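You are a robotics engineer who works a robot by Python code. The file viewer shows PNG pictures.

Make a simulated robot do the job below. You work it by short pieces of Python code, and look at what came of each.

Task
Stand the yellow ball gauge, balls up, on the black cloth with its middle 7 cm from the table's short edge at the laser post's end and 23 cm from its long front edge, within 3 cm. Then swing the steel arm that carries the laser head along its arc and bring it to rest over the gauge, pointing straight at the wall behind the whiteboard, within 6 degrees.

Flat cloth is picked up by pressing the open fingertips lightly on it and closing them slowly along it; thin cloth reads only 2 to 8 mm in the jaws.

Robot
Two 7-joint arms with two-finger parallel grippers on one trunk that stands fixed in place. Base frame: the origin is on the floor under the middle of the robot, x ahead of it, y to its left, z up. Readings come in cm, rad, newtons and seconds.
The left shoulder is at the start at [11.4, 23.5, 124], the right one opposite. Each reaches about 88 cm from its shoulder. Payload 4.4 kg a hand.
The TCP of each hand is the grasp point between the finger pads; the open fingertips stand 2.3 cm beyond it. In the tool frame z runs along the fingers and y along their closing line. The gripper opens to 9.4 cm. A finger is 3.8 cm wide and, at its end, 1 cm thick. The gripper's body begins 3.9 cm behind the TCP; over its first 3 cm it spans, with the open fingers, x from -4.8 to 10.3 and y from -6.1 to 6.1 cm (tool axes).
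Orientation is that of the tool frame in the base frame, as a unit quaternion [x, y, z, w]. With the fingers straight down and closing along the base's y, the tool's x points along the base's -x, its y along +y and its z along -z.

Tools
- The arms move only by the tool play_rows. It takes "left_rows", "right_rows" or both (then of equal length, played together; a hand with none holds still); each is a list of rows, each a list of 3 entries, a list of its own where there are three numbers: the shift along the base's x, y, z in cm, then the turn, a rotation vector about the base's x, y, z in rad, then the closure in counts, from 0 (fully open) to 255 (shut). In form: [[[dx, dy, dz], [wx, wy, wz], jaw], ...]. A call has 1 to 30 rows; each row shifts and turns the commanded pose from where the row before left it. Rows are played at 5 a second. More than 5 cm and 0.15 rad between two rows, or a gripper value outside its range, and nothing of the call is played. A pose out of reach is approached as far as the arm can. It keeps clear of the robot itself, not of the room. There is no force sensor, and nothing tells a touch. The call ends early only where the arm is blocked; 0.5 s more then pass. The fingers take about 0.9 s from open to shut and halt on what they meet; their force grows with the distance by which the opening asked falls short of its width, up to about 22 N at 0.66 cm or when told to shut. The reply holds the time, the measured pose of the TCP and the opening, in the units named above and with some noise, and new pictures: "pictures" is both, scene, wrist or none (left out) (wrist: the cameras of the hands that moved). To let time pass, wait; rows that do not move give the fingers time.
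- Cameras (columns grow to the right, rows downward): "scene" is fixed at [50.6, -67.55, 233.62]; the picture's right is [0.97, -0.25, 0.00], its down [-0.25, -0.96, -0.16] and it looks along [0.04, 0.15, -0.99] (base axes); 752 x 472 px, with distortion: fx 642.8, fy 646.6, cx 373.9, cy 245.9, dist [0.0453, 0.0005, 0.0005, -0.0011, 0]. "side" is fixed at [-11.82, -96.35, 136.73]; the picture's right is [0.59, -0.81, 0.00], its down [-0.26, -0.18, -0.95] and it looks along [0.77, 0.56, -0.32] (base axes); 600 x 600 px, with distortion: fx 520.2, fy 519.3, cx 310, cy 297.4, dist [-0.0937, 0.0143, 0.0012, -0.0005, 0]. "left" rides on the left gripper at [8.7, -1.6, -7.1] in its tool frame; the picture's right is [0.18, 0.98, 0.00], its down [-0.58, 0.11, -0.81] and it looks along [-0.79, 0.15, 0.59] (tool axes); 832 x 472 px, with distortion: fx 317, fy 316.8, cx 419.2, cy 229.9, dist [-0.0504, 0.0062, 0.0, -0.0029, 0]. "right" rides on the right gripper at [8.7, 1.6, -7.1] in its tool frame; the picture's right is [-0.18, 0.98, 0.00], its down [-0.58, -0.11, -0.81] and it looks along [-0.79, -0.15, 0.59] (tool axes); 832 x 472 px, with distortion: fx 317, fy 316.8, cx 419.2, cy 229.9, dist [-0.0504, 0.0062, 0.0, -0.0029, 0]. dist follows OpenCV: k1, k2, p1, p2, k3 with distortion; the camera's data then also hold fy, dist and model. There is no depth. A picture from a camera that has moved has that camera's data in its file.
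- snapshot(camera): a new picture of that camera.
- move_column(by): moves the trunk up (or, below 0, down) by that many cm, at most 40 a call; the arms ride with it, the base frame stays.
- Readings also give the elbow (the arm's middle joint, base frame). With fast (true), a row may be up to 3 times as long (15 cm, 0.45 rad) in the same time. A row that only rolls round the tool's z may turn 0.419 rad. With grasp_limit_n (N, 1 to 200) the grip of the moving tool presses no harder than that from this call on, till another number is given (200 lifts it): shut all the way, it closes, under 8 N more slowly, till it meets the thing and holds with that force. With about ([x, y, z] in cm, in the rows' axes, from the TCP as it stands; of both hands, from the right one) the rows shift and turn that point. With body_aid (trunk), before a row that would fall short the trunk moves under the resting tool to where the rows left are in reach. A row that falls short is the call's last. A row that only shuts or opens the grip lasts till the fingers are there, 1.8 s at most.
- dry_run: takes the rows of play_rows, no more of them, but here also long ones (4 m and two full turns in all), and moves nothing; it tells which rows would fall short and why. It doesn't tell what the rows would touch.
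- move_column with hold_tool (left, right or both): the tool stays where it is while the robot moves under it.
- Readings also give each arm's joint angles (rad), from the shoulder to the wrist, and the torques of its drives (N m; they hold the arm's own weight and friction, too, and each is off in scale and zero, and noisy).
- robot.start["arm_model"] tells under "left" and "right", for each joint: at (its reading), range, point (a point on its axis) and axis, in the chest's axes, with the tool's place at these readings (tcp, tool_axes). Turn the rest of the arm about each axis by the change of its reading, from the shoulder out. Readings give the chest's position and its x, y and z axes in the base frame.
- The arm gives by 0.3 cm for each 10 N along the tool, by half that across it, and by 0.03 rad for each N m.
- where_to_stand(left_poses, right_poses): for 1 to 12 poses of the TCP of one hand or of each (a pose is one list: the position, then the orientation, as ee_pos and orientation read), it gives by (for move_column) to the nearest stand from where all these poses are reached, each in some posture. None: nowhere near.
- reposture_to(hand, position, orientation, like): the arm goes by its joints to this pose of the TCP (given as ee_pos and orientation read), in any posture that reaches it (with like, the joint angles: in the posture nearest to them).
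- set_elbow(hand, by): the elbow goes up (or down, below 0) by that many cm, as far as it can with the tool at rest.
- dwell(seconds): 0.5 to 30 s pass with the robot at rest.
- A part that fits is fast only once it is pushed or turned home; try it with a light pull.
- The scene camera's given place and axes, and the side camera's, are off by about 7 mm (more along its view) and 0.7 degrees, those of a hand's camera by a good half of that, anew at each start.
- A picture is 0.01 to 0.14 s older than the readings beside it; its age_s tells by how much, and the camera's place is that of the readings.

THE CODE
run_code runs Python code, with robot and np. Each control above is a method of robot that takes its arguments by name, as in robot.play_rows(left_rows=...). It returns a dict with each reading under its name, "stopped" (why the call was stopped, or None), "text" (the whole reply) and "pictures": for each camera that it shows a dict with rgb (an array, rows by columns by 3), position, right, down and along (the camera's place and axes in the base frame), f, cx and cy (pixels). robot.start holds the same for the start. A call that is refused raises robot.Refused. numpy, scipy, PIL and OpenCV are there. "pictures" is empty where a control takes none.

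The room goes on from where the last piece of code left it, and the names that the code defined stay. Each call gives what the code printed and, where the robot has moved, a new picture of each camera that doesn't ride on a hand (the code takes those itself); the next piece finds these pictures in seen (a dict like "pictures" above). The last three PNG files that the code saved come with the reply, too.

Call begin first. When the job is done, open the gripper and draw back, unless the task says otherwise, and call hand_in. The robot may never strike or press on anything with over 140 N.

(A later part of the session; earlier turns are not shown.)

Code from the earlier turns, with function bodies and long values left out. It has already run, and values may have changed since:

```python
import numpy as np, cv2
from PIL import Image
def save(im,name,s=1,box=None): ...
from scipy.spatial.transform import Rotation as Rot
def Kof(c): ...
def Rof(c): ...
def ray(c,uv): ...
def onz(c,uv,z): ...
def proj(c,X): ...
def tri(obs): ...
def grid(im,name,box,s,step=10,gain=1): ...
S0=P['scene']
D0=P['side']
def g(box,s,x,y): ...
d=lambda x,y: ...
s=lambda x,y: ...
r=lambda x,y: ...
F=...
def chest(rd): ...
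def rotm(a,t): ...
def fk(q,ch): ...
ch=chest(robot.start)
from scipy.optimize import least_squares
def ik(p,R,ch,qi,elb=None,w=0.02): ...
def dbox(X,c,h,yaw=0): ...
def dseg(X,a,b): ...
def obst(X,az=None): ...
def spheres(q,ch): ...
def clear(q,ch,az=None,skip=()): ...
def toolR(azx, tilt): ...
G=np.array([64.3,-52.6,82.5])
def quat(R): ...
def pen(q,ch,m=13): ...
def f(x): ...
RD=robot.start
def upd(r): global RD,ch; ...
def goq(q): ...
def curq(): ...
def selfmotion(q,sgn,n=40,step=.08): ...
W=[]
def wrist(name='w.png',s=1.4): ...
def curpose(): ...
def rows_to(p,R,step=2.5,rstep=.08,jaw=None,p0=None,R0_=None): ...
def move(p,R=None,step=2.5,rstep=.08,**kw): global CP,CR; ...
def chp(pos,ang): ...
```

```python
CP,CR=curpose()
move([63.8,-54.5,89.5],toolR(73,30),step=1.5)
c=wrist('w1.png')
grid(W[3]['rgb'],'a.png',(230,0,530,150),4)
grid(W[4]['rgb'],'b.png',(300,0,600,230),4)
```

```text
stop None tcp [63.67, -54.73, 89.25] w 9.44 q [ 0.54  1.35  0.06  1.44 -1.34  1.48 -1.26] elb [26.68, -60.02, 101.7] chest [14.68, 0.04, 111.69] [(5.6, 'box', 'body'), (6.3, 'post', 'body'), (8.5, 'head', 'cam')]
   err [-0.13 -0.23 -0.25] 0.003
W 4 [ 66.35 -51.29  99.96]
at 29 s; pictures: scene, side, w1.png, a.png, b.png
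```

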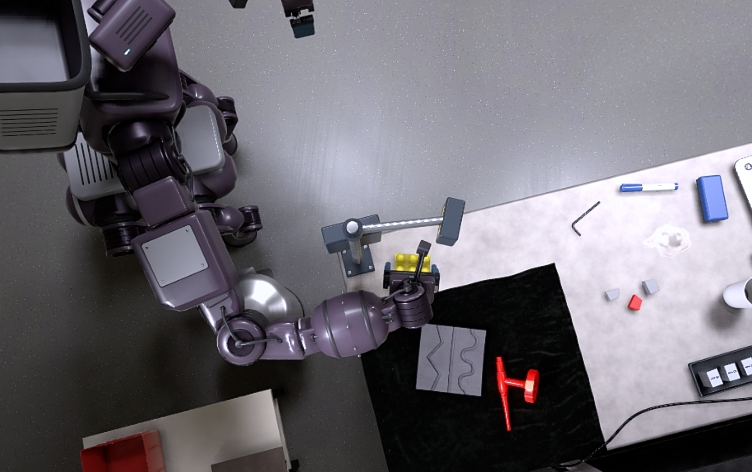

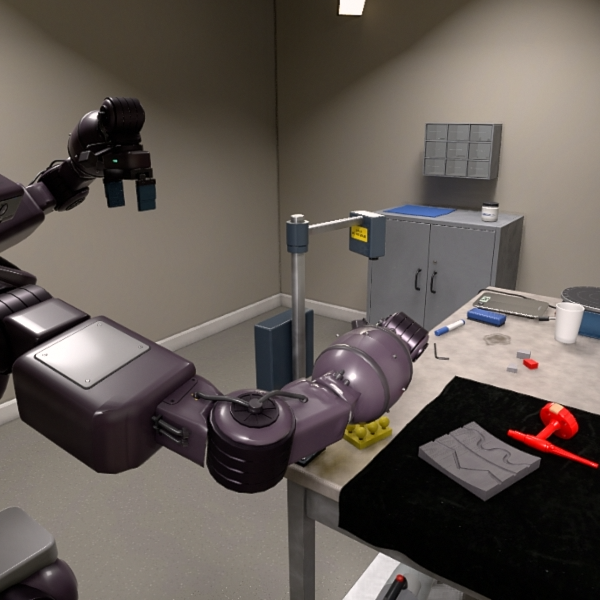

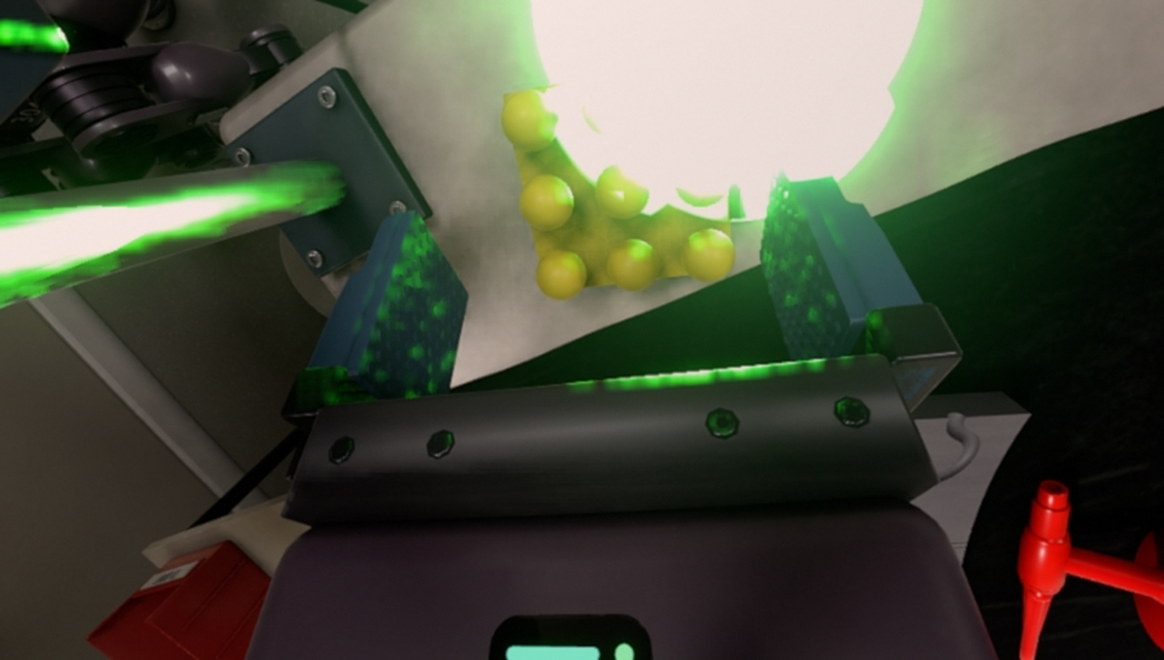

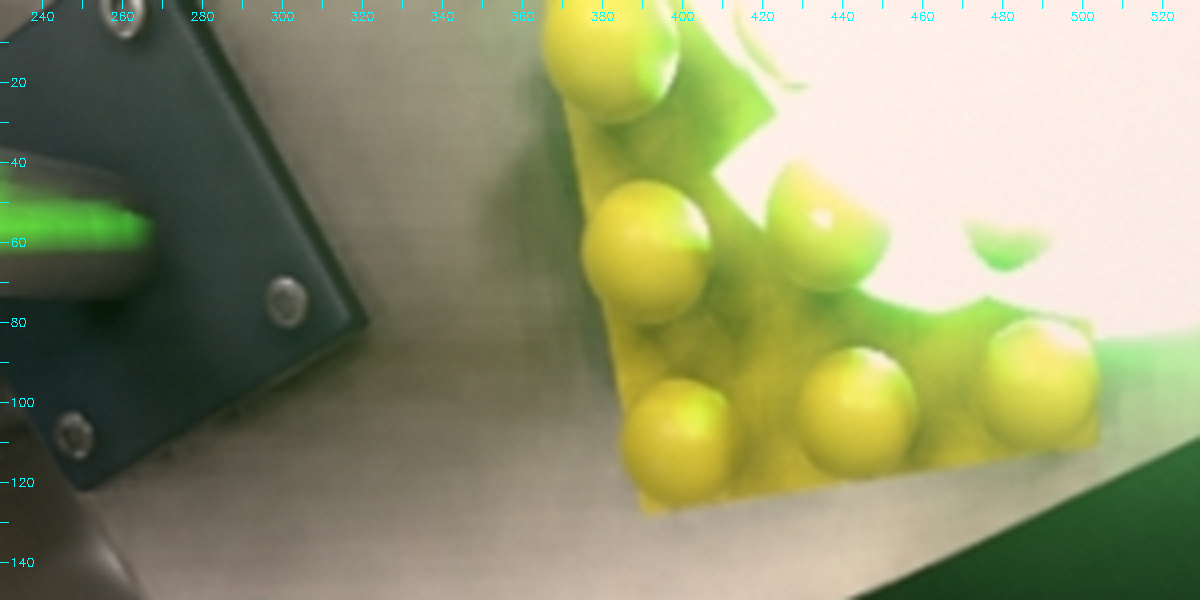

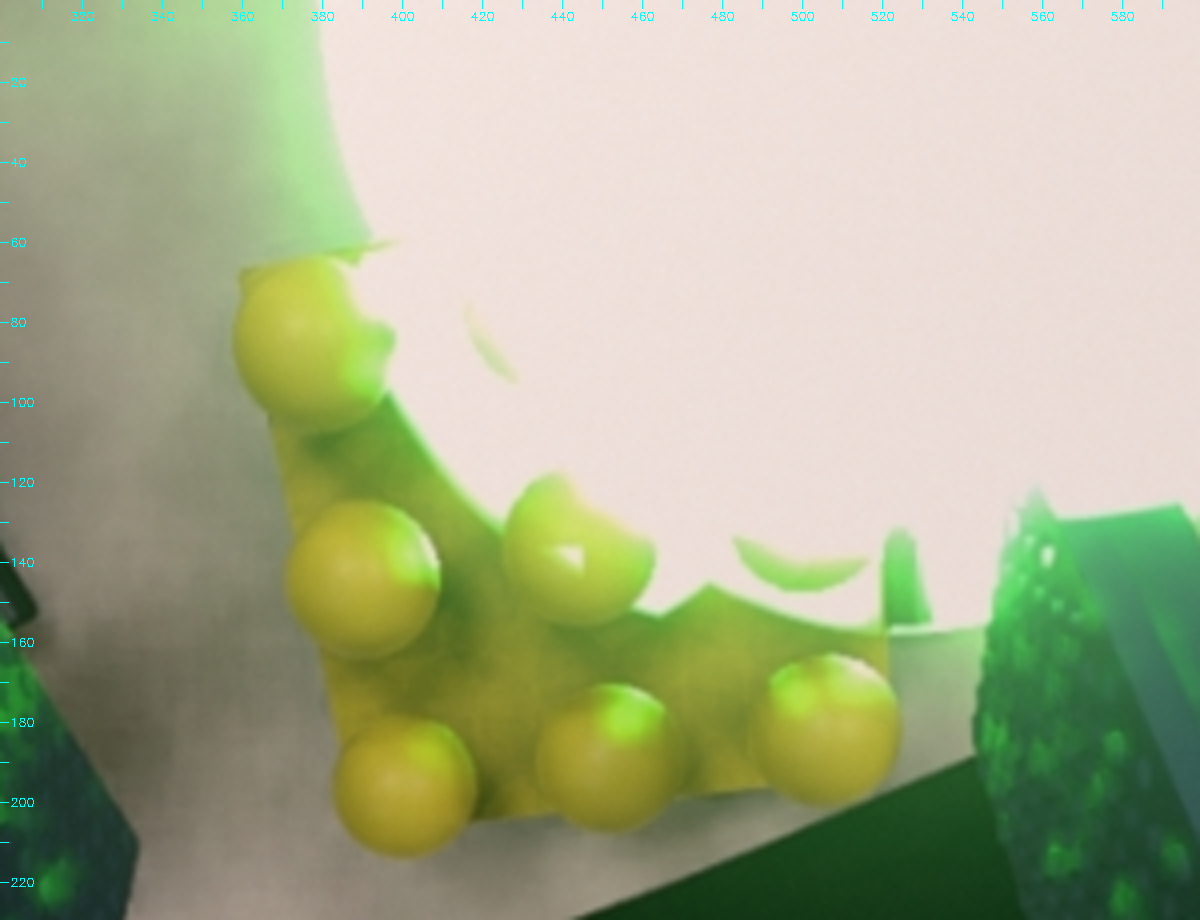

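```python
w3=lambda x,y:(W[3],g((230,0),4,x,y)); w4=lambda x,y:(W[4],g((300,0),4,x,y))
ww=lambda i,x,y:(W[i],((x)/1.4-.5,(y)/1.4-.5))
OB={k:list(v) for k,v in F.items()}
OB['ball--']+=[w3(678,442),w4(404,786),ww(0,723,111)]
OB['ball0-']+=[w3(857,413),w4(610,757),ww(0,748,112)]
OB['ball+-']+=[w3(1040,385),w4(826,730)]
OB['ball-0']+=[w3(646,251),w4(363,579),ww(0,727,82)]
OB['ball-+']+=[w3(611,43),w4(314,344)]
OB['ball00']=[s(611,546),d(487,921),w3(827,220),w4(579,545)]
OB['gcorner--top']+=[w3(644,516)]
OB['gcorner+-top']=[s(715,663),d(608,958),w3(1100,445)]
OB['gcorner-+top']=[s(513,438),d(367,944),w4(239,269)]
OB['screw-x-y']+=[w3(73,436),ww(4,315,259),ww(0,623,91)]
OB['screw+x-y']+=[w3(286,301),ww(0,666,77)]
OB['screw-x+y']+=[ww(4,242,157),ww(0,615,46)]
OB['screw+x+y']=[s(333,401),w3(123,10),ww(4,327,96)]
OB['clothcorner']+=[ww(0,1036,74)]
OB['blockB']=[(D0,(474,421)),(S0,(486,330)),ww(1,1008,61),ww(2,1094,126),ww(3,971,292),ww(4,1031,414)]
OB['blockC']=[(D0,(540.5,458)),(S0,(481.5,396)),ww(1,964,268),ww(2,1018,372)]
OB['redtip']=[(S0,(509,430)),ww(1,1021,334),ww(2,1082,443),ww(3,987,557)]
def corr(c,x):
    kind=0 if c is S0 or c['f']==S0['f'] else 1 if c['f']==D0['f'] else 2
    e=x[6*kind:6*kind+6];R=Rof(c);cc=dict(c)
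    cc['position']=np.array(c['position'])+R.T@e[:3];R2=Rot.from_rotvec(e[3:]).as_matrix()@R
    cc['right'],cc['down'],cc['along']=R2;return cc
keys=list(OB);X0=np.array([tri(OB[k])[0] for k in keys])
sig=np.array([.7,.7,1.2,.012,.012,.012]*2+[.3,.3,.4,.007,.007,.007])
def res(x):
    X=x[18:].reshape(-1,3);o=[x[:18]/sig]
    for k,Xi in zip(keys,X):
        for c,uv in OB[k]: o.append((proj(corr(c,x),Xi)[0]-uv)/(0.6 if c['f']>400 else 1.2))
    return np.concatenate(o)
sol=least_squares(res,np.concatenate([np.zeros(18),X0.ravel()]),loss='soft_l1',x_scale=np.concatenate([sig,np.ones(X0.size)]))
EX=sol.x[:18];print(EX.reshape(3,6).round(3),np.sqrt(np.mean(sol.fun[18:]**2)))
XB=dict(zip(keys,sol.x[18:].reshape(-1,3)))
for k in keys: print(k,XB[k].round(2))
# fingertip check
pm,Rm=curpose()
im=cv2.resize(W[4]['rgb'],None,fx=1.6,fy=1.6,interpolation=cv2.INTER_CUBIC).copy()
for cc,col in((W[4],(255,0,0)),(corr(W[4],EX),(0,255,255))):
  for sy in(-1,1):
    pts=[pm+Rm@[x,sy*4.72,z] for x,z in((1.9,-2),(1.9,2.3),(-1.9,2.3),(-1.9,-2))]
    uv=(proj(cc,pts)+.5)*1.6;cv2.polylines(im,[uv.astype(np.int32)],False,col,1)
Image.fromarray(im).save('a.png')
```

```text
[[-0.104  0.203 -0.049  0.005 -0.007  0.008]
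 [ 0.019  0.103 -0.086 -0.001  0.001 -0.003]
 [-0.433  0.03  -0.101  0.002  0.003 -0.005]] 0.48632207554846585
posttop [ 52.68 -47.11 123.32]
screw-x-y [ 50.14 -49.66  81.05]
screw+x-y [ 55.39 -49.67  81.06]
screw-x+y [ 50.14 -44.43  81.05]
ball-- [ 61.02 -55.07  82.8 ]
ball0- [ 63.88 -55.94  82.73]
ball+- [ 66.76 -56.85  82.7 ]
ball-0 [ 61.89 -52.2   82.72]
ball-+ [ 62.76 -49.34  82.64]
gcorner--top [ 59.56 -55.98  81.26]
clothcorner [ 98.88 -59.34  79.73]
red [114.23 -73.08  80.79]
headcorner-x-y top [ 67.38 -52.03 121.63]
headcorner+x-y top [ 70.17 -53.48 121.76]
headcorner-x+y top [ 70.69 -45.69 121.43]
headcorner-x-y bot [ 67.45 -52.04 114.43]
armend [ 68.71 -49.45 120.75]
boxtop -x+y [ 46.92 -42.49 105.74]
boxtop -x-y [ 46.97 -45.88 105.79]
boxtop +x-y [ 58.56 -45.98 105.71]
ball00 [ 64.72 -53.1   82.68]
gcorner+-top [ 67.58 -58.38  81.07]
gcorner-+top [ 61.99 -47.83  80.96]
screw+x+y [ 55.45 -44.53  81.2 ]
blockB [ 78.07 -70.8   81.89]
blockC [ 72.89 -84.91  81.84]
redtip [ 77.07 -93.66  81.36]
at 29 s; pictures: a.png
```

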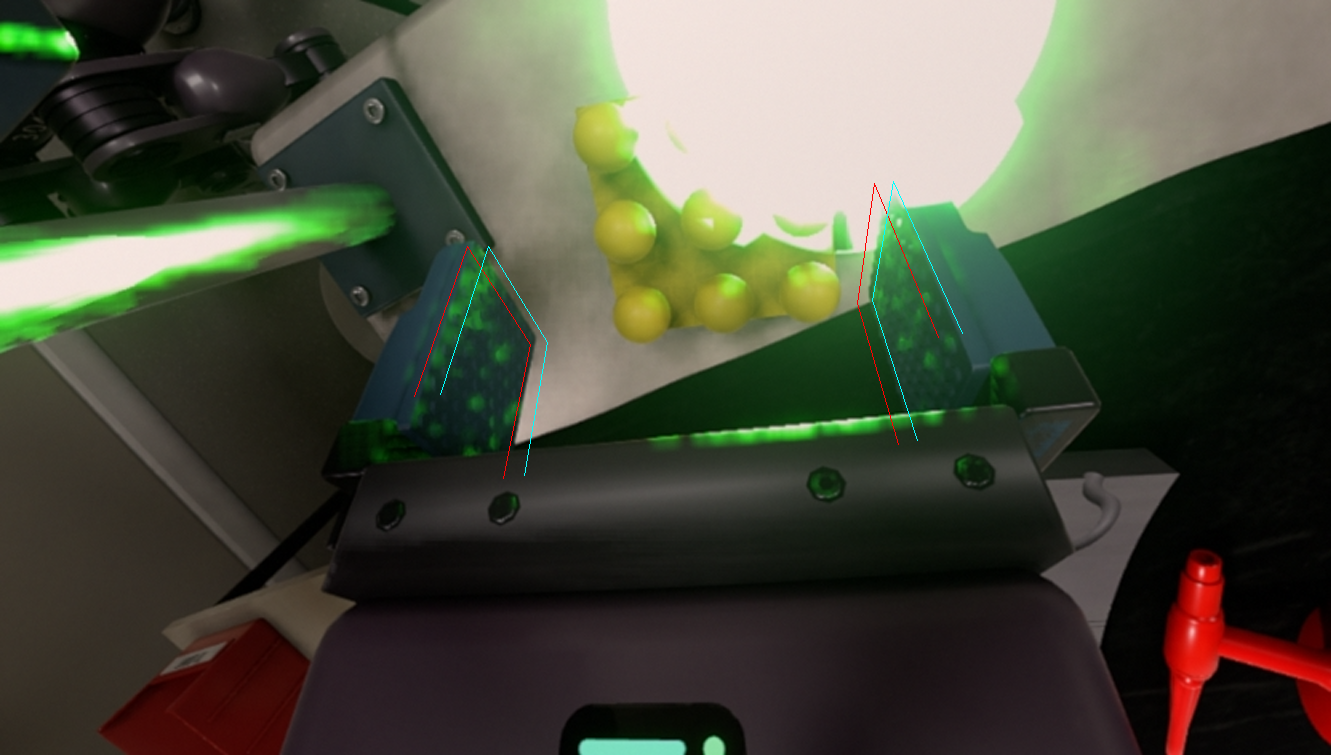

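```python
grid(W[0]['rgb'],'a.png',(190,130,360,350),5,gain=1.3)
grid(W[0]['rgb'],'b.png',(490,90,700,330),5,gain=1.3)
```

```text
at 29 s; pictures: a.png, b.png
```

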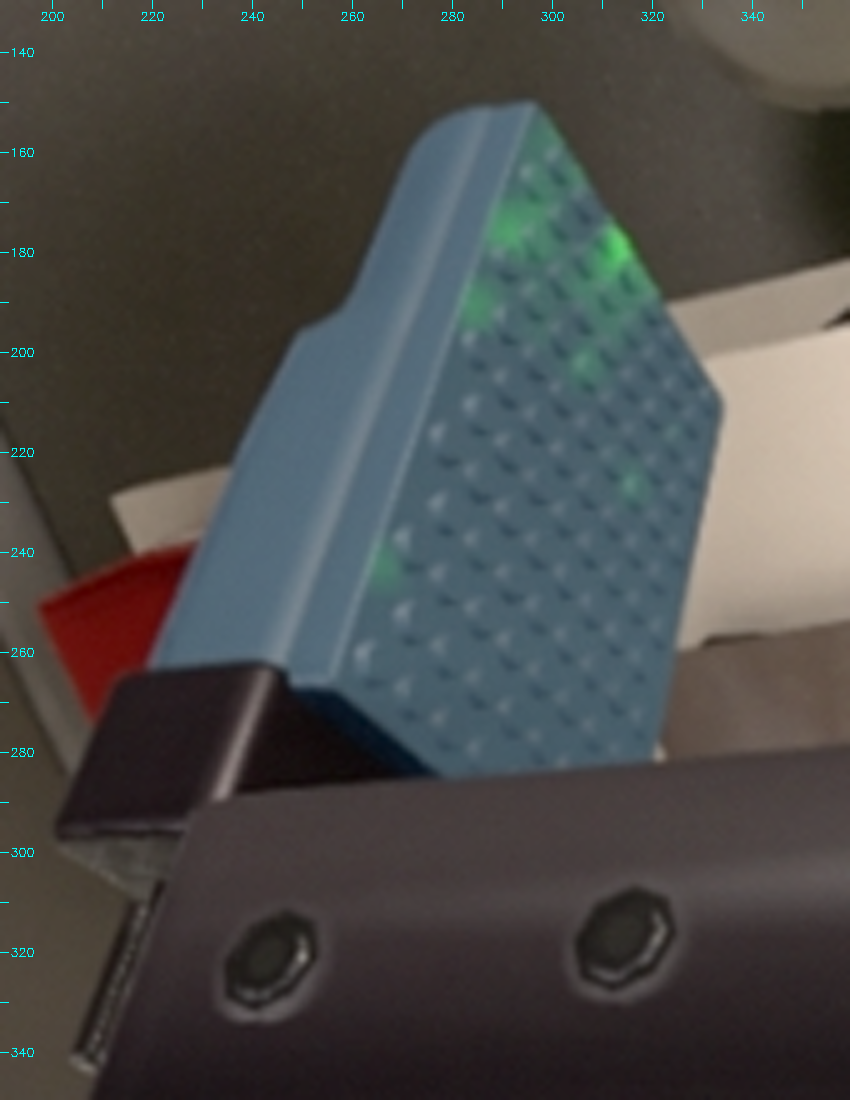

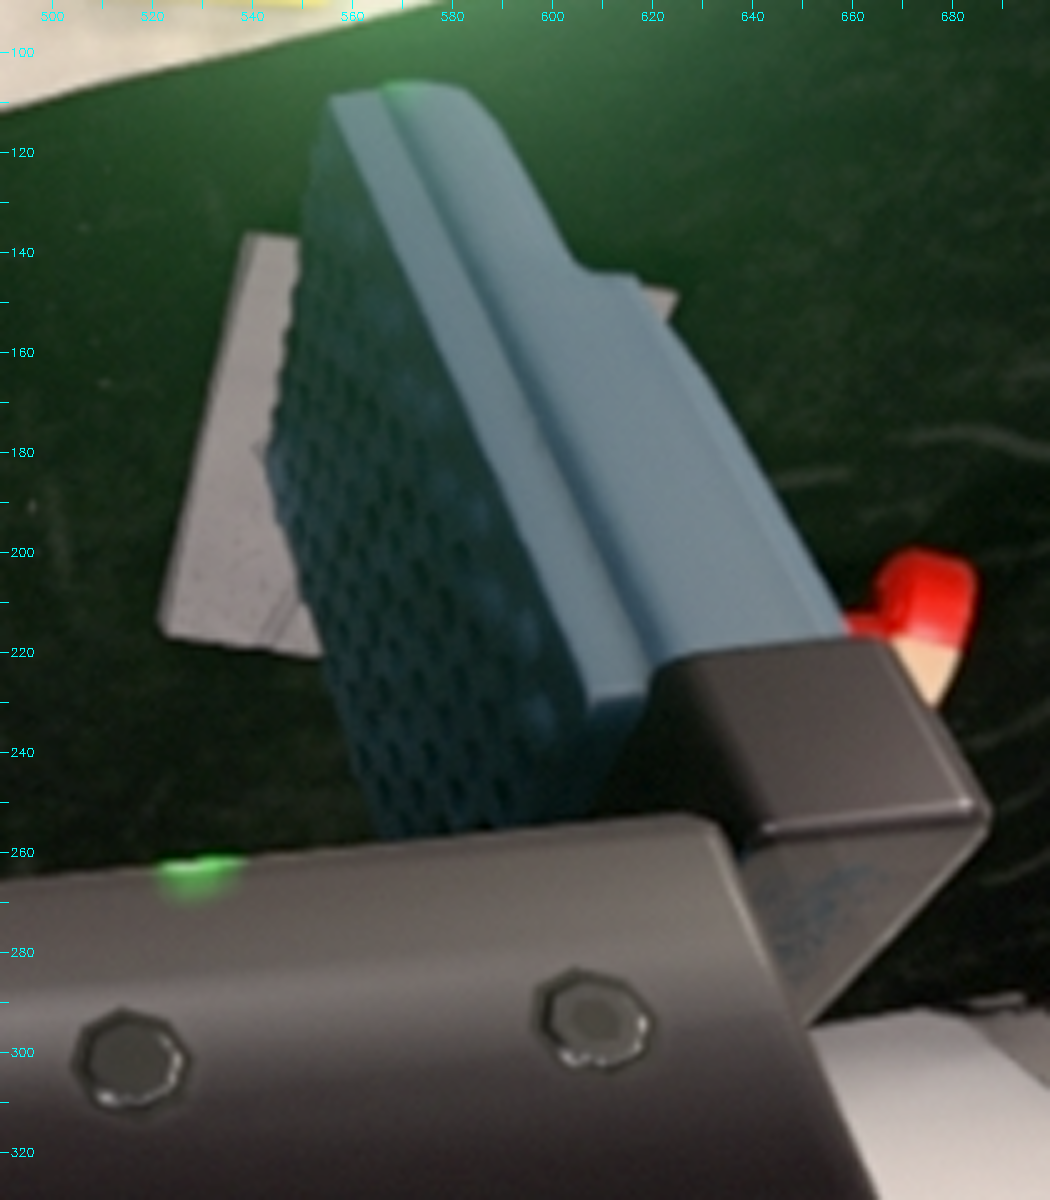

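```python
pm,Rm=curpose()
CT=dict(W[4]);CT['position']=Rm.T@(W[4]['position']-pm)
for k in('right','down','along'):CT[k]=Rm.T@W[4][k]
print(CT['position'],Rof(CT))
CT['position']=np.array([8.7,1.6,-7.1])
ga=lambda x,y:g((190,130),5,x,y);gb=lambda x,y:g((490,90),5,x,y)
PAIRS=[(ga(536,101),gb(331,97),[1.9,4.72,2.3],[.1,.06,.1]),(ga(723,405),gb(265,460),[-1.9,4.72,2.3],[.1,.06,.1]),(ga(331,686),gb(589,703),[1.9,4.72,-2.3],[.1,.06,2]),(ga(268,960),gb(594,1018),[3,4,-5],[3,3,3]),(ga(624,938),gb(131,1060),[3,2,-5],[3,3,3])]
def res2(x):
    n=3*len(PAIRS);o=[res(x[:-n])];cc=corr(CT,x)
    for (a,b,p0,sg),p in zip(PAIRS,x[-n:].reshape(-1,3)):
        o+=[(p-p0)/sg,(proj(cc,p*[1,-1,1])[0]-a)/.8,(proj(cc,p)[0]-b)/.8]
    return np.concatenate(o)
x0=np.concatenate([sol.x]+[p[2] for p in PAIRS])
sol2=least_squares(res2,x0,loss='soft_l1',x_scale=np.concatenate([sig,np.ones(len(x0)-18)]))
EX=sol2.x[:18];print(EX.reshape(3,6).round(3),np.sqrt(np.mean(sol2.fun[18:]**2)));print(sol2.x[-15:].reshape(-1,3).round(2),sol2.fun[-35:].round(1))
XB=dict(zip(keys,sol2.x[18:-15].reshape(-1,3)))
for k in keys: print(k,XB[k].round(2))
ex=XB['ball+-']-XB['ball--'];ey=XB['ball-+']-XB['ball--']
print(np.degrees(np.arctan2(ex[1],ex[0])),np.degrees(np.arctan2(ey[1],ey[0])),(XB['ball+-']+XB['ball-+'])/2,np.linalg.norm(XB['gcorner+-top']-XB['gcorner--top']))
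S1=corr(S0,EX);D1=corr(D0,EX)
for uv in[(385,232),(490,206),(600,179.5),(748,144),(338,252),(351,311)]: print(onz(S1,uv,79.8).round(1))
```

```text
[ 8.88611746  1.57155709 -7.23099059] [[-1.85055491e-01  9.82697647e-01 -9.79585022e-04]
 [-5.80453044e-01 -1.10098781e-01 -8.06862127e-01]
 [-7.93074174e-01 -1.48707458e-01  5.90761311e-01]]
[[ 0.109 -0.189 -0.056  0.008 -0.007  0.007]
 [-0.037  0.041 -0.042  0.    -0.001 -0.002]
 [-0.233  0.074 -0.098  0.002  0.006 -0.004]] 0.524640319205846
[[ 1.9   4.75  2.33]
 [-1.74  4.74  2.34]
 [ 1.94  4.7  -2.79]
 [ 2.74  3.86 -4.73]
 [ 2.7   2.13 -4.72]] [ 0.   0.4  0.3 -0.5  0.8 -0.9 -0.4  1.6  0.3  0.4  0.5 -1.   0.4  1.4
  0.4 -0.3 -0.2  0.5  0.5  0.4 -0.4 -0.1 -0.   0.1 -0.  -0.   0.   0.
 -0.1  0.   0.1 -0.  -0.1  0.   0.1]
posttop [ 52.84 -47.04 123.25]
screw-x-y [ 50.19 -49.75  81.02]
screw+x-y [ 55.45 -49.75  81.01]
screw-x+y [ 50.19 -44.51  81.02]
ball-- [ 61.1  -55.17  82.75]
ball0- [ 63.98 -56.04  82.68]
ball+- [ 66.87 -56.95  82.65]
ball-0 [ 61.98 -52.3   82.65]
ball-+ [ 62.85 -49.42  82.57]
gcorner--top [ 59.64 -56.07  81.2 ]
clothcorner [ 98.93 -59.45  79.64]
red [114.31 -73.21  80.75]
headcorner-x-y top [ 67.53 -52.01 121.57]
headcorner+x-y top [ 70.32 -53.46 121.69]
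headcorner-x+y top [ 70.84 -45.67 121.35]
headcorner-x-y bot [ 67.6  -52.03 114.36]
armend [ 68.86 -49.44 120.68]
boxtop -x+y [ 47.04 -42.47 105.65]
boxtop -x-y [ 47.09 -45.85 105.7 ]
boxtop +x-y [ 58.68 -45.99 105.63]
ball00 [ 64.82 -53.2   82.62]
gcorner+-top [ 67.67 -58.48  81.01]
gcorner-+top [ 62.08 -47.92  80.88]
screw+x+y [ 55.53 -44.62  81.21]
blockB [ 78.16 -70.89  81.83]
blockC [ 72.98 -85.    81.77]
redtip [ 77.18 -93.79  81.23]
-17.14122564835776 73.08329590241749 [ 64.86013944 -53.18611499  82.6105504 ] 8.391899026102973
[ 61.2 -42.3  79.8]
[ 87.7 -42.4  79.8]
[115.6 -42.7  79.8]
[153.1 -43.1  79.8]
[ 48.9 -44.2  79.8]
[ 48.6 -58.7  79.8]
at 29 s; pictures: none, as the robot has not moved
```

```python
def meanpose(n=3):
    ps=[];rs=[]
    for i in range(n):
        r=robot.dwell(seconds=.5);ps.append(r['right_ee_pos']);rs.append(r['right_orientation'])
    global RD;RD=r
    print(np.array(ps))
    return np.mean(ps,0),Rot.from_quat(rs).mean().as_matrix()
CP,CR=meanpose()
GC=np.array([64.85,-53.2])
move([*GC,86.5],toolR(73,30),step=1)
CP,CR=meanpose();print(Rot.from_matrix(CR@toolR(73,30).T).as_rotvec())
c=wrist('w1.png')
def overlay(c,name,extra=[]):
    im=cv2.resize(c['rgb'],None,fx=1.6,fy=1.6,interpolation=cv2.INTER_CUBIC).copy();cc=corr(c,EX)
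    for k in keys:
        if k.startswith('ball') or k.startswith('screw') or k.startswith('gc'):
            u=(proj(cc,XB[k])[0]+.5)*1.6
            if np.abs(u).max()<3000: cv2.drawMarker(im,(int(u[0]),int(u[1])),(255,0,0),0,8)
    for p in extra:
        uv=(proj(cc,p)+.5)*1.6;cv2.polylines(im,[uv.astype(np.int32)],False,(0,255,255),1)
    Image.fromarray(im).save(name)
Rg=toolR(73,30);Pg=np.array([*GC,83.05])
overlay(c,'w1.png',[[Pg+Rg@[x,sy*4.72,z] for x,z in((1.9,0),(1.9,2.3),(-1.8,2.3),(-1.8,0))] for sy in(-1,1)])
```

```text
[[ 63.67 -54.73  89.26]
 [ 63.67 -54.73  89.26]
 [ 63.67 -54.73  89.27]]
stop None tcp [64.63, -53.09, 86.69] w 9.44 q [ 0.58  1.31 -0.01  1.44 -1.38  1.45 -1.26] elb [27.51, -58.87, 100.04] chest [14.67, 0.04, 111.69] [(4.3, 'box', 'body'), (5.2, 'post', 'fore'), (7.7, 'block', 'body')]
   err [-0.22  0.11  0.19] 0.003
[[ 64.75 -53.09  86.7 ]
 [ 64.75 -53.09  86.7 ]
 [ 64.75 -53.09  86.7 ]]
[-0.00032342 -0.00216997 -0.00216194]
W 5 [ 67.44 -49.76  97.18]
at 34 s; pictures: scene, side, w1.png
```

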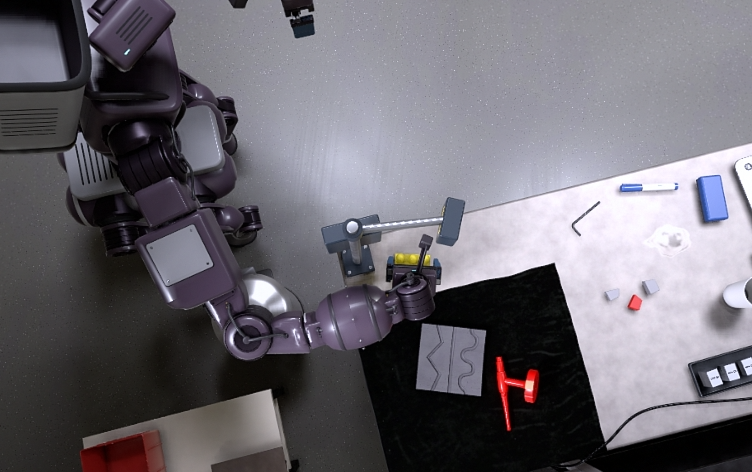

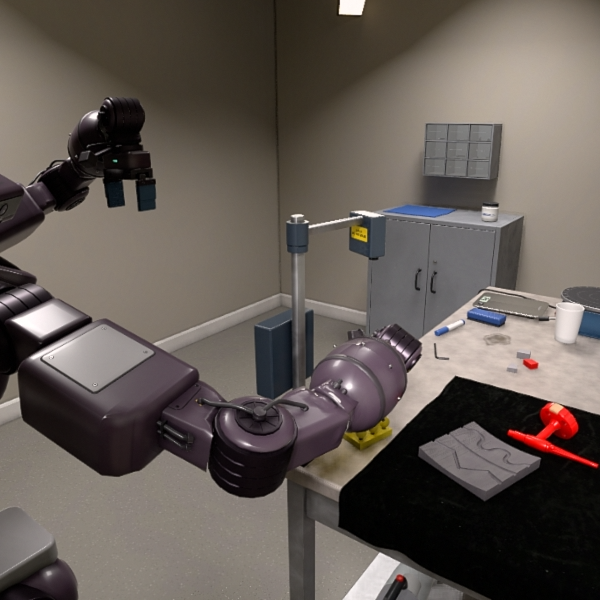

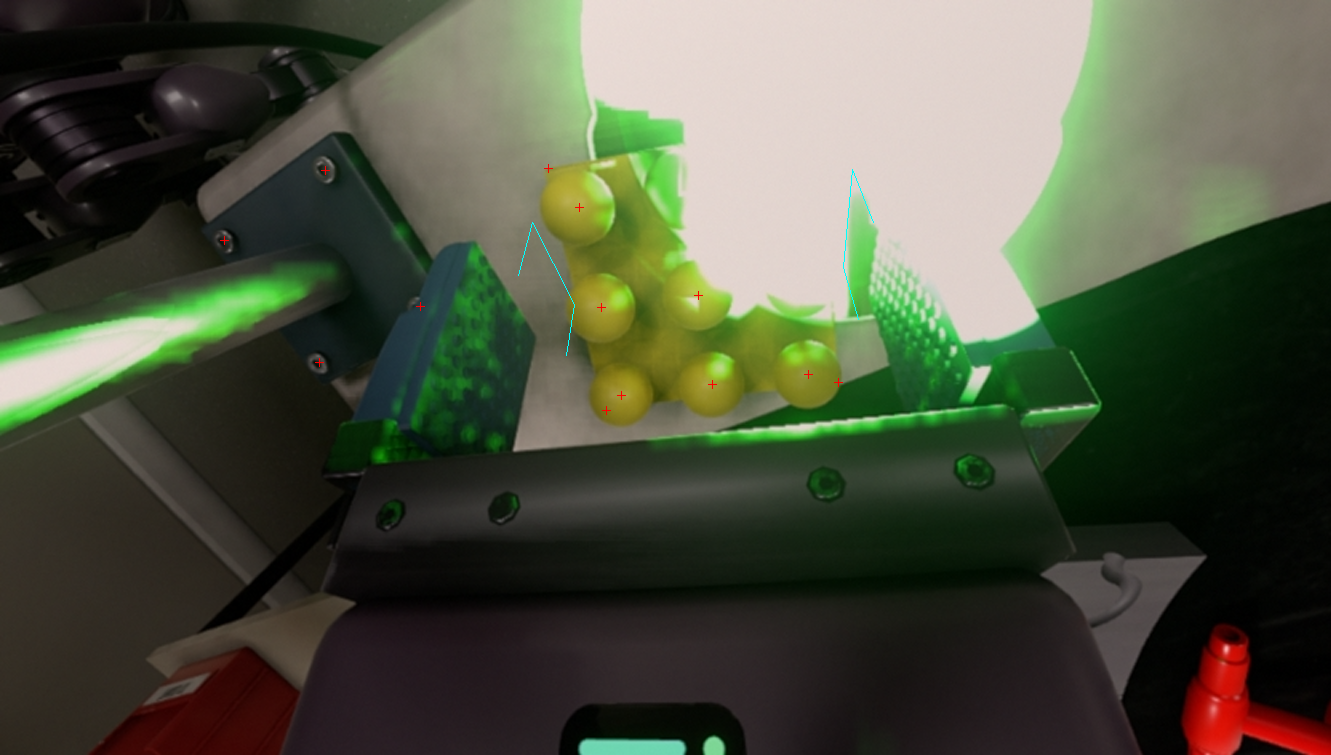

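```python
move([*GC,84.6],toolR(73,30),step=.7)
CP,CR=meanpose(1)
move([*GC,83.1],toolR(73,30),step=.5)
CP,CR=meanpose(1);print(RD['right_joint torques'])
c=wrist('w1.png');overlay(c,'w1.png')
```

```text
stop None tcp [64.82, -53.15, 84.45] w 9.44 q [ 0.58  1.28 -0.03  1.41 -1.4   1.43 -1.28] elb [27.85, -58.89, 98.83] chest [14.69, 0.04, 111.68] [(4.5, 'box', 'body'), (5.1, 'post', 'fore'), (5.5, 'table', 'body')]
   err [-0.03  0.05 -0.15] 0.002
[[ 64.81 -53.16  84.47]]
stop None tcp [64.79, -53.12, 83.13] w 9.44 q [ 0.59  1.26 -0.05  1.4  -1.41  1.41 -1.3 ] elb [27.62, -58.22, 98.61] chest [14.67, 0.05, 111.69] [(4.2, 'table', 'body'), (4.8, 'box', 'body'), (5.0, 'post', 'fore')]
   err [-0.06  0.08  0.03] 0.003
[[ 64.79 -53.13  83.09]]
[12.11, 21.8, 11.44, 3.86, 0.53, 0.02, -0.01]
W 6 [ 67.62 -49.95  93.59]
at 37 s; pictures: scene, side, w1.png
```

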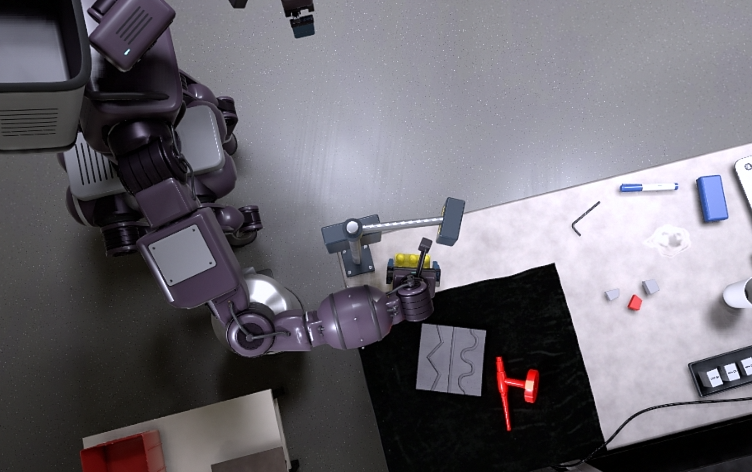

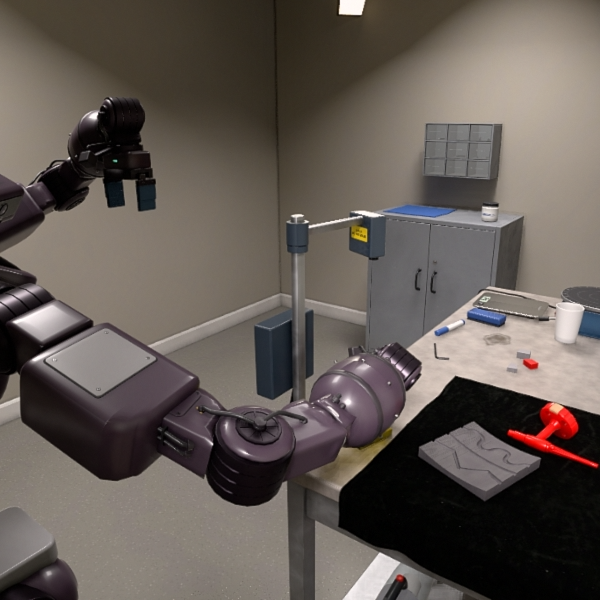

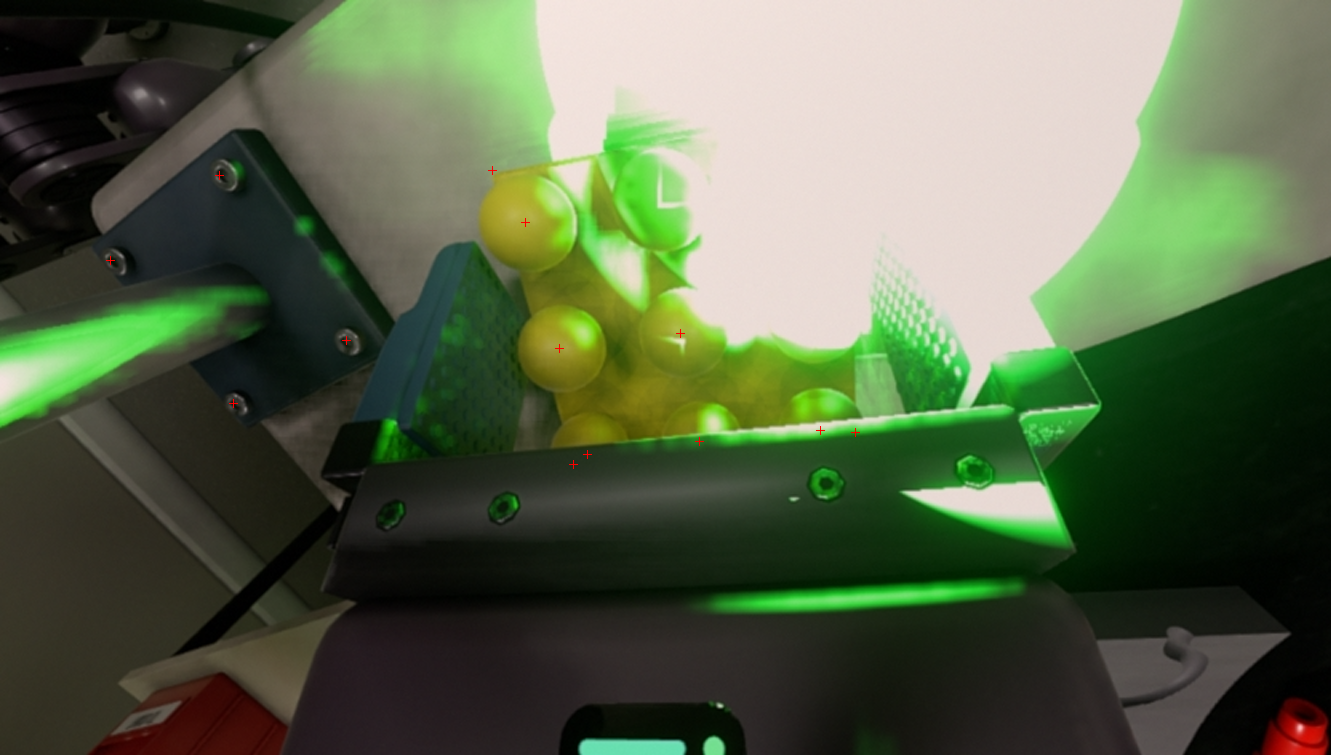

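```python
JAW=255
r=robot.play_rows(right_rows=[[[0,0,0],[0,0,0],JAW]]*3,grasp_limit_n=16,pictures='none');upd(r)
PG,RG=meanpose(1)
c=wrist('w1.png');overlay(c,'w1.png')
if 7.7<RD['right_gripper_width']<8.7:
    move([*GC,84.8],step=.5)
    c=wrist('w2.png');overlay(c,'w2.png')
```

```text
stop None tcp [64.8, -53.13, 83.09] w 8.33 q [ 0.59  1.26 -0.05  1.39 -1.41  1.41 -1.3 ] elb [27.62, -58.22, 98.61] chest [14.68, 0.04, 111.69] [(4.2, 'table', 'body'), (4.9, 'box', 'body'), (5.0, 'post', 'fore')]
[[ 64.8  -53.13  83.09]]
W 7 [ 67.63 -49.95  93.59]
stop None tcp [64.86, -53.34, 84.99] w 8.33 q [ 0.59  1.29 -0.04  1.4  -1.39  1.43 -1.28] elb [28.06, -58.44, 99.24] chest [14.69, 0.04, 111.69] [(4.7, 'box', 'body'), (5.3, 'post', 'fore'), (5.9, 'table', 'body')]
   err [ 0.01 -0.14  0.19] 0.0
W 8 [ 67.63 -50.16  95.37]
at 41 s; pictures: scene, side, w1.png, w2.png
```

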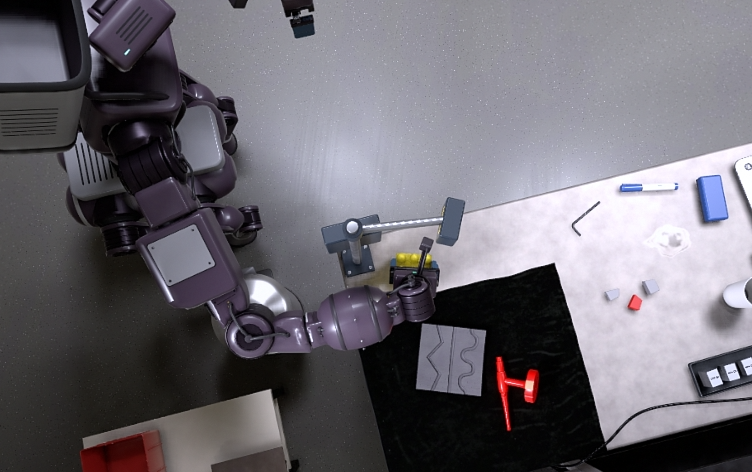

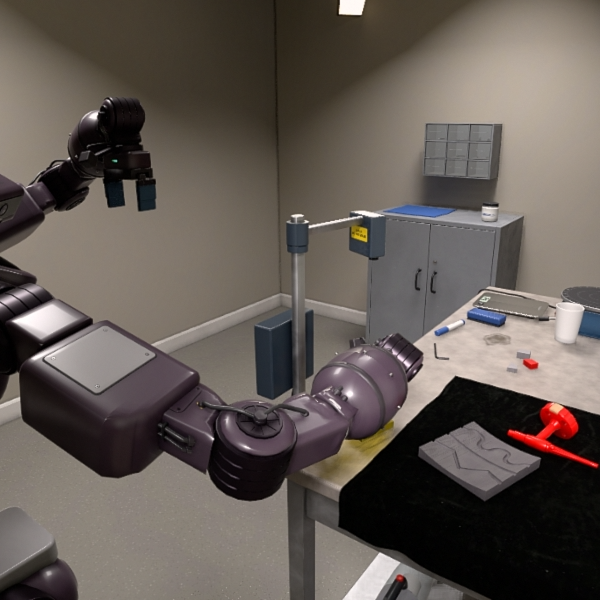

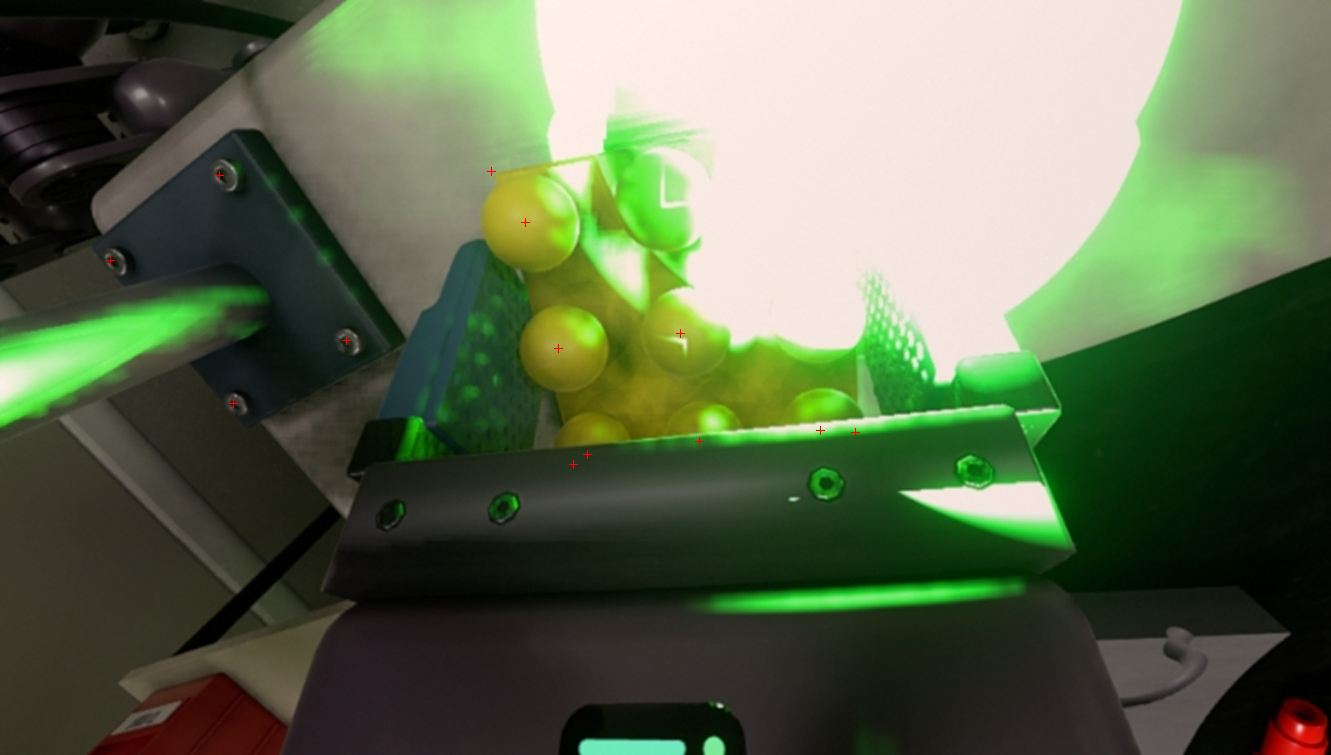

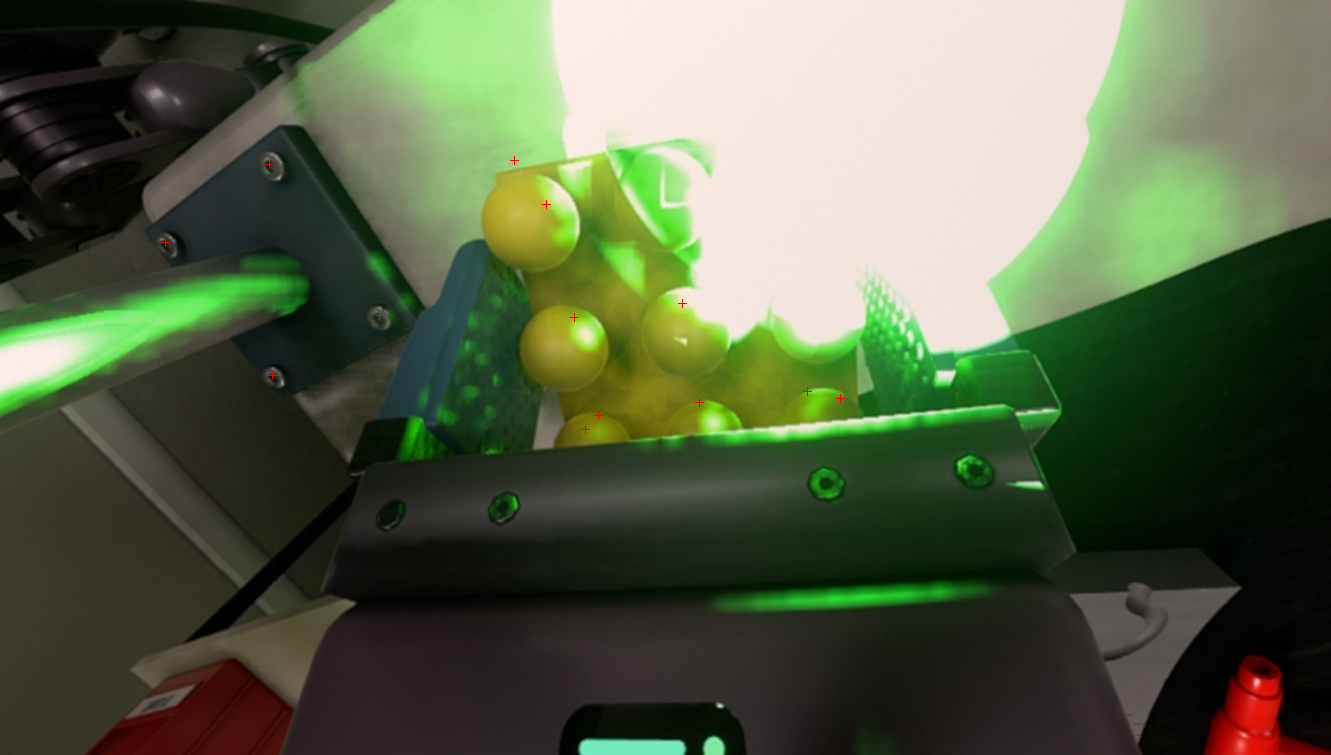

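```python
for i,s_,pts in((5,1.6,[(260,122),(400,30),(235,262)]),(3,1.4,[(380,215),(455,272)]),(2,1.4,[(455,30),(510,140)]),(0,1.4,[(612,100),(623,160)]),(1,1.4,[(535,40),(555,85)])):
    print(i,[onz(corr(W[i],EX),(x/s_-.5,y/s_-.5),79.7).round(1)[:2].tolist() for x,y in pts])
TG=np.array([55.7,-65.3])
move([64.5,-54.5,88],step=1)
move([*TG,88],step=1.5)
c=wrist('w1.png')
```

```text
5 [[53.3, -41.7], [59.6, -42.1], [48.5, -44.9]]
3 [[49.0, -53.3], [51.3, -58.4]]
2 [[48.7, -51.3], [48.6, -57.9]]
0 [[48.2, -50.2], [47.9, -57.6]]
1 [[48.4, -54.7], [48.3, -58.2]]
stop None tcp [64.55, -54.69, 88.09] w 8.33 q [ 0.58  1.32  0.01  1.4  -1.36  1.48 -1.28] elb [27.44, -59.02, 100.7] chest [14.58, -0.0, 111.68] [(5.8, 'box', 'body'), (6.3, 'post', 'fore'), (7.8, 'block', 'body')]
   err [ 0.05 -0.19  0.09] 0.003
stop None tcp [55.66, -65.51, 87.99] w 8.33 q [ 0.23  1.39  0.28  1.29 -1.25  1.53 -1.55] elb [20.6, -61.29, 103.48] chest [14.57, -0.0, 111.69] [(6.8, 'block', 'body'), (9.0, 'table', 'body'), (12.5, 'post', 'cam')]
   err [-0.04 -0.21 -0.01] 0.003
W 9 [ 58.32 -62.07  98.71]
at 44 s; pictures: scene, side, w1.png
```

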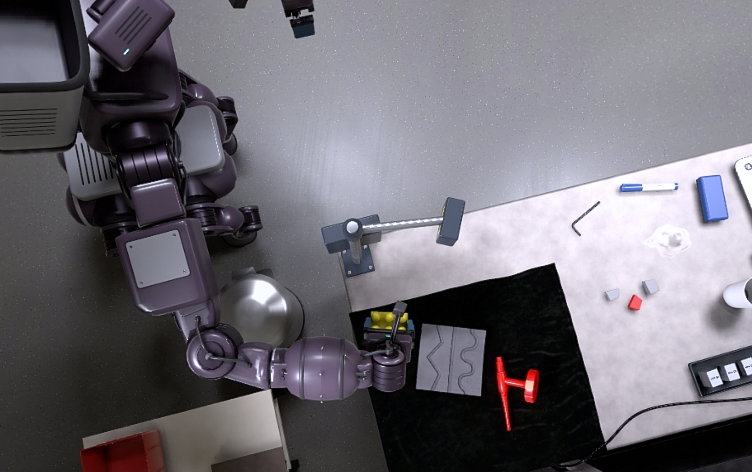

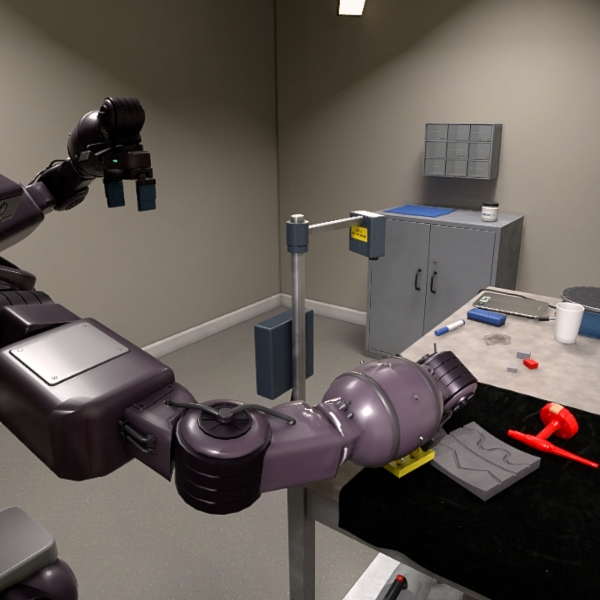

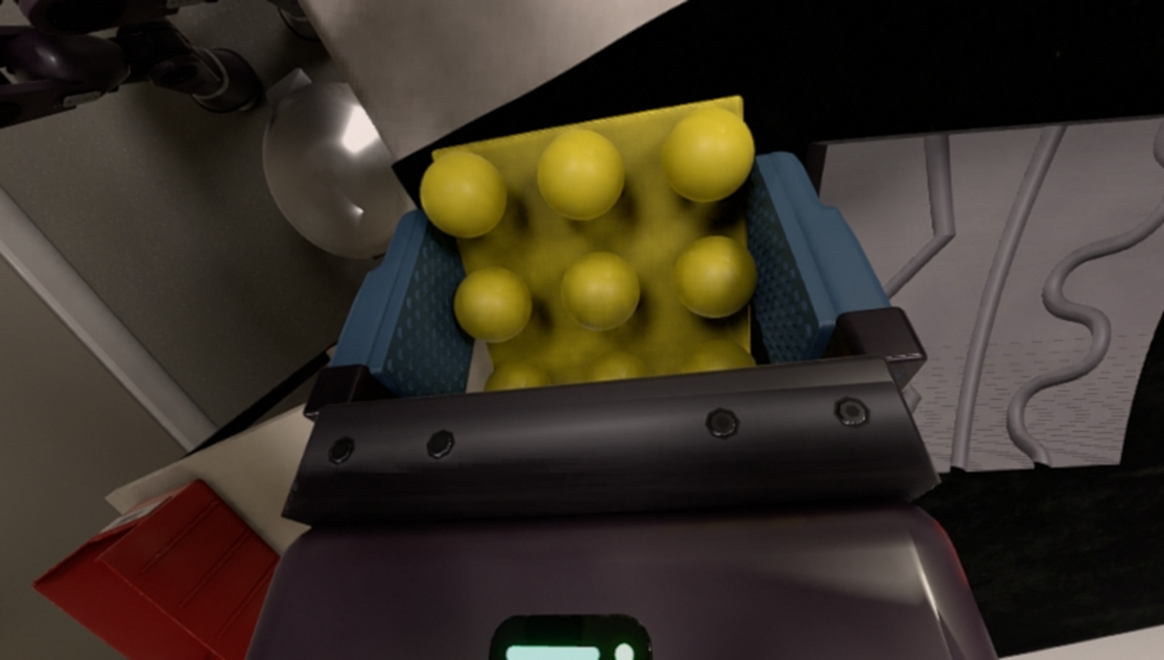

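```python
TG=np.array([55.6,-65.1]);CP,CR=meanpose(1)
move([*TG,84.3],toolR(73,30),step=.8);CP,CR=meanpose(1);print(RD['right_joint torques'])
for z in(83.7,83.4,83.15):
    move([*TG,z],toolR(73,30),step=.3);meanpose(1);print(RD['right_joint torques'])
c=wrist('w1.png')
```

```text
[[ 55.67 -65.48  87.98]]
stop None tcp [55.67, -65.05, 84.44] w 8.33 q [ 0.27  1.34  0.23  1.27 -1.29  1.51 -1.59] elb [20.97, -60.58, 101.33] chest [14.59, 0.01, 111.66] [(3.3, 'block', 'body'), (5.3, 'table', 'body'), (12.1, 'post', 'cam')]
   err [0.07 0.05 0.14] 0.006
[[ 55.67 -65.05  84.44]]
[7.34, 24.14, 10.88, 2.51, 0.64, 0.14, 0.02]
stop None tcp [55.62, -64.99, 83.62] w 8.33 q [ 0.27  1.33  0.21  1.26 -1.3   1.5  -1.58] elb [21.1, -60.42, 101.17] chest [14.6, 0.01, 111.66] [(2.6, 'block', 'body'), (4.5, 'table', 'body'), (12.2, 'post', 'cam')]
   err [ 0.02  0.11 -0.08] 0.007
[[ 55.62 -64.99  83.63]]
[7.09, 24.82, 11.36, 3.09, 0.7, 0.19, 0.0]
stop None tcp [55.67, -65.1, 83.33] w 8.33 q [ 0.28  1.33  0.21  1.26 -1.3   1.5  -1.58] elb [21.0, -60.63, 100.61] chest [14.6, 0.01, 111.66] [(2.4, 'block', 'body'), (4.3, 'table', 'body'), (12.2, 'post', 'cam')]
   err [ 0.07  0.   -0.07] 0.007
[[ 55.66 -65.1   83.33]]
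[6.95, 24.44, 11.78, 3.65, 0.62, 0.08, -0.04]
stop None tcp [55.62, -65.12, 83.19] w 8.33 q [ 0.28  1.32  0.21  1.26 -1.3   1.5  -1.59] elb [20.99, -60.61, 100.78] chest [14.58, 0.02, 111.67] [(2.3, 'block', 'body'), (4.2, 'table', 'body'), (12.2, 'post', 'cam')]
   err [ 0.02 -0.02  0.04] 0.008
[[ 55.59 -65.13  83.16]]
[6.09, 22.23, 9.85, 3.43, 0.26, 0.16, 0.0]
W 10 [ 58.4  -61.76  93.73]
at 50 s; pictures: scene, side, w1.png
```

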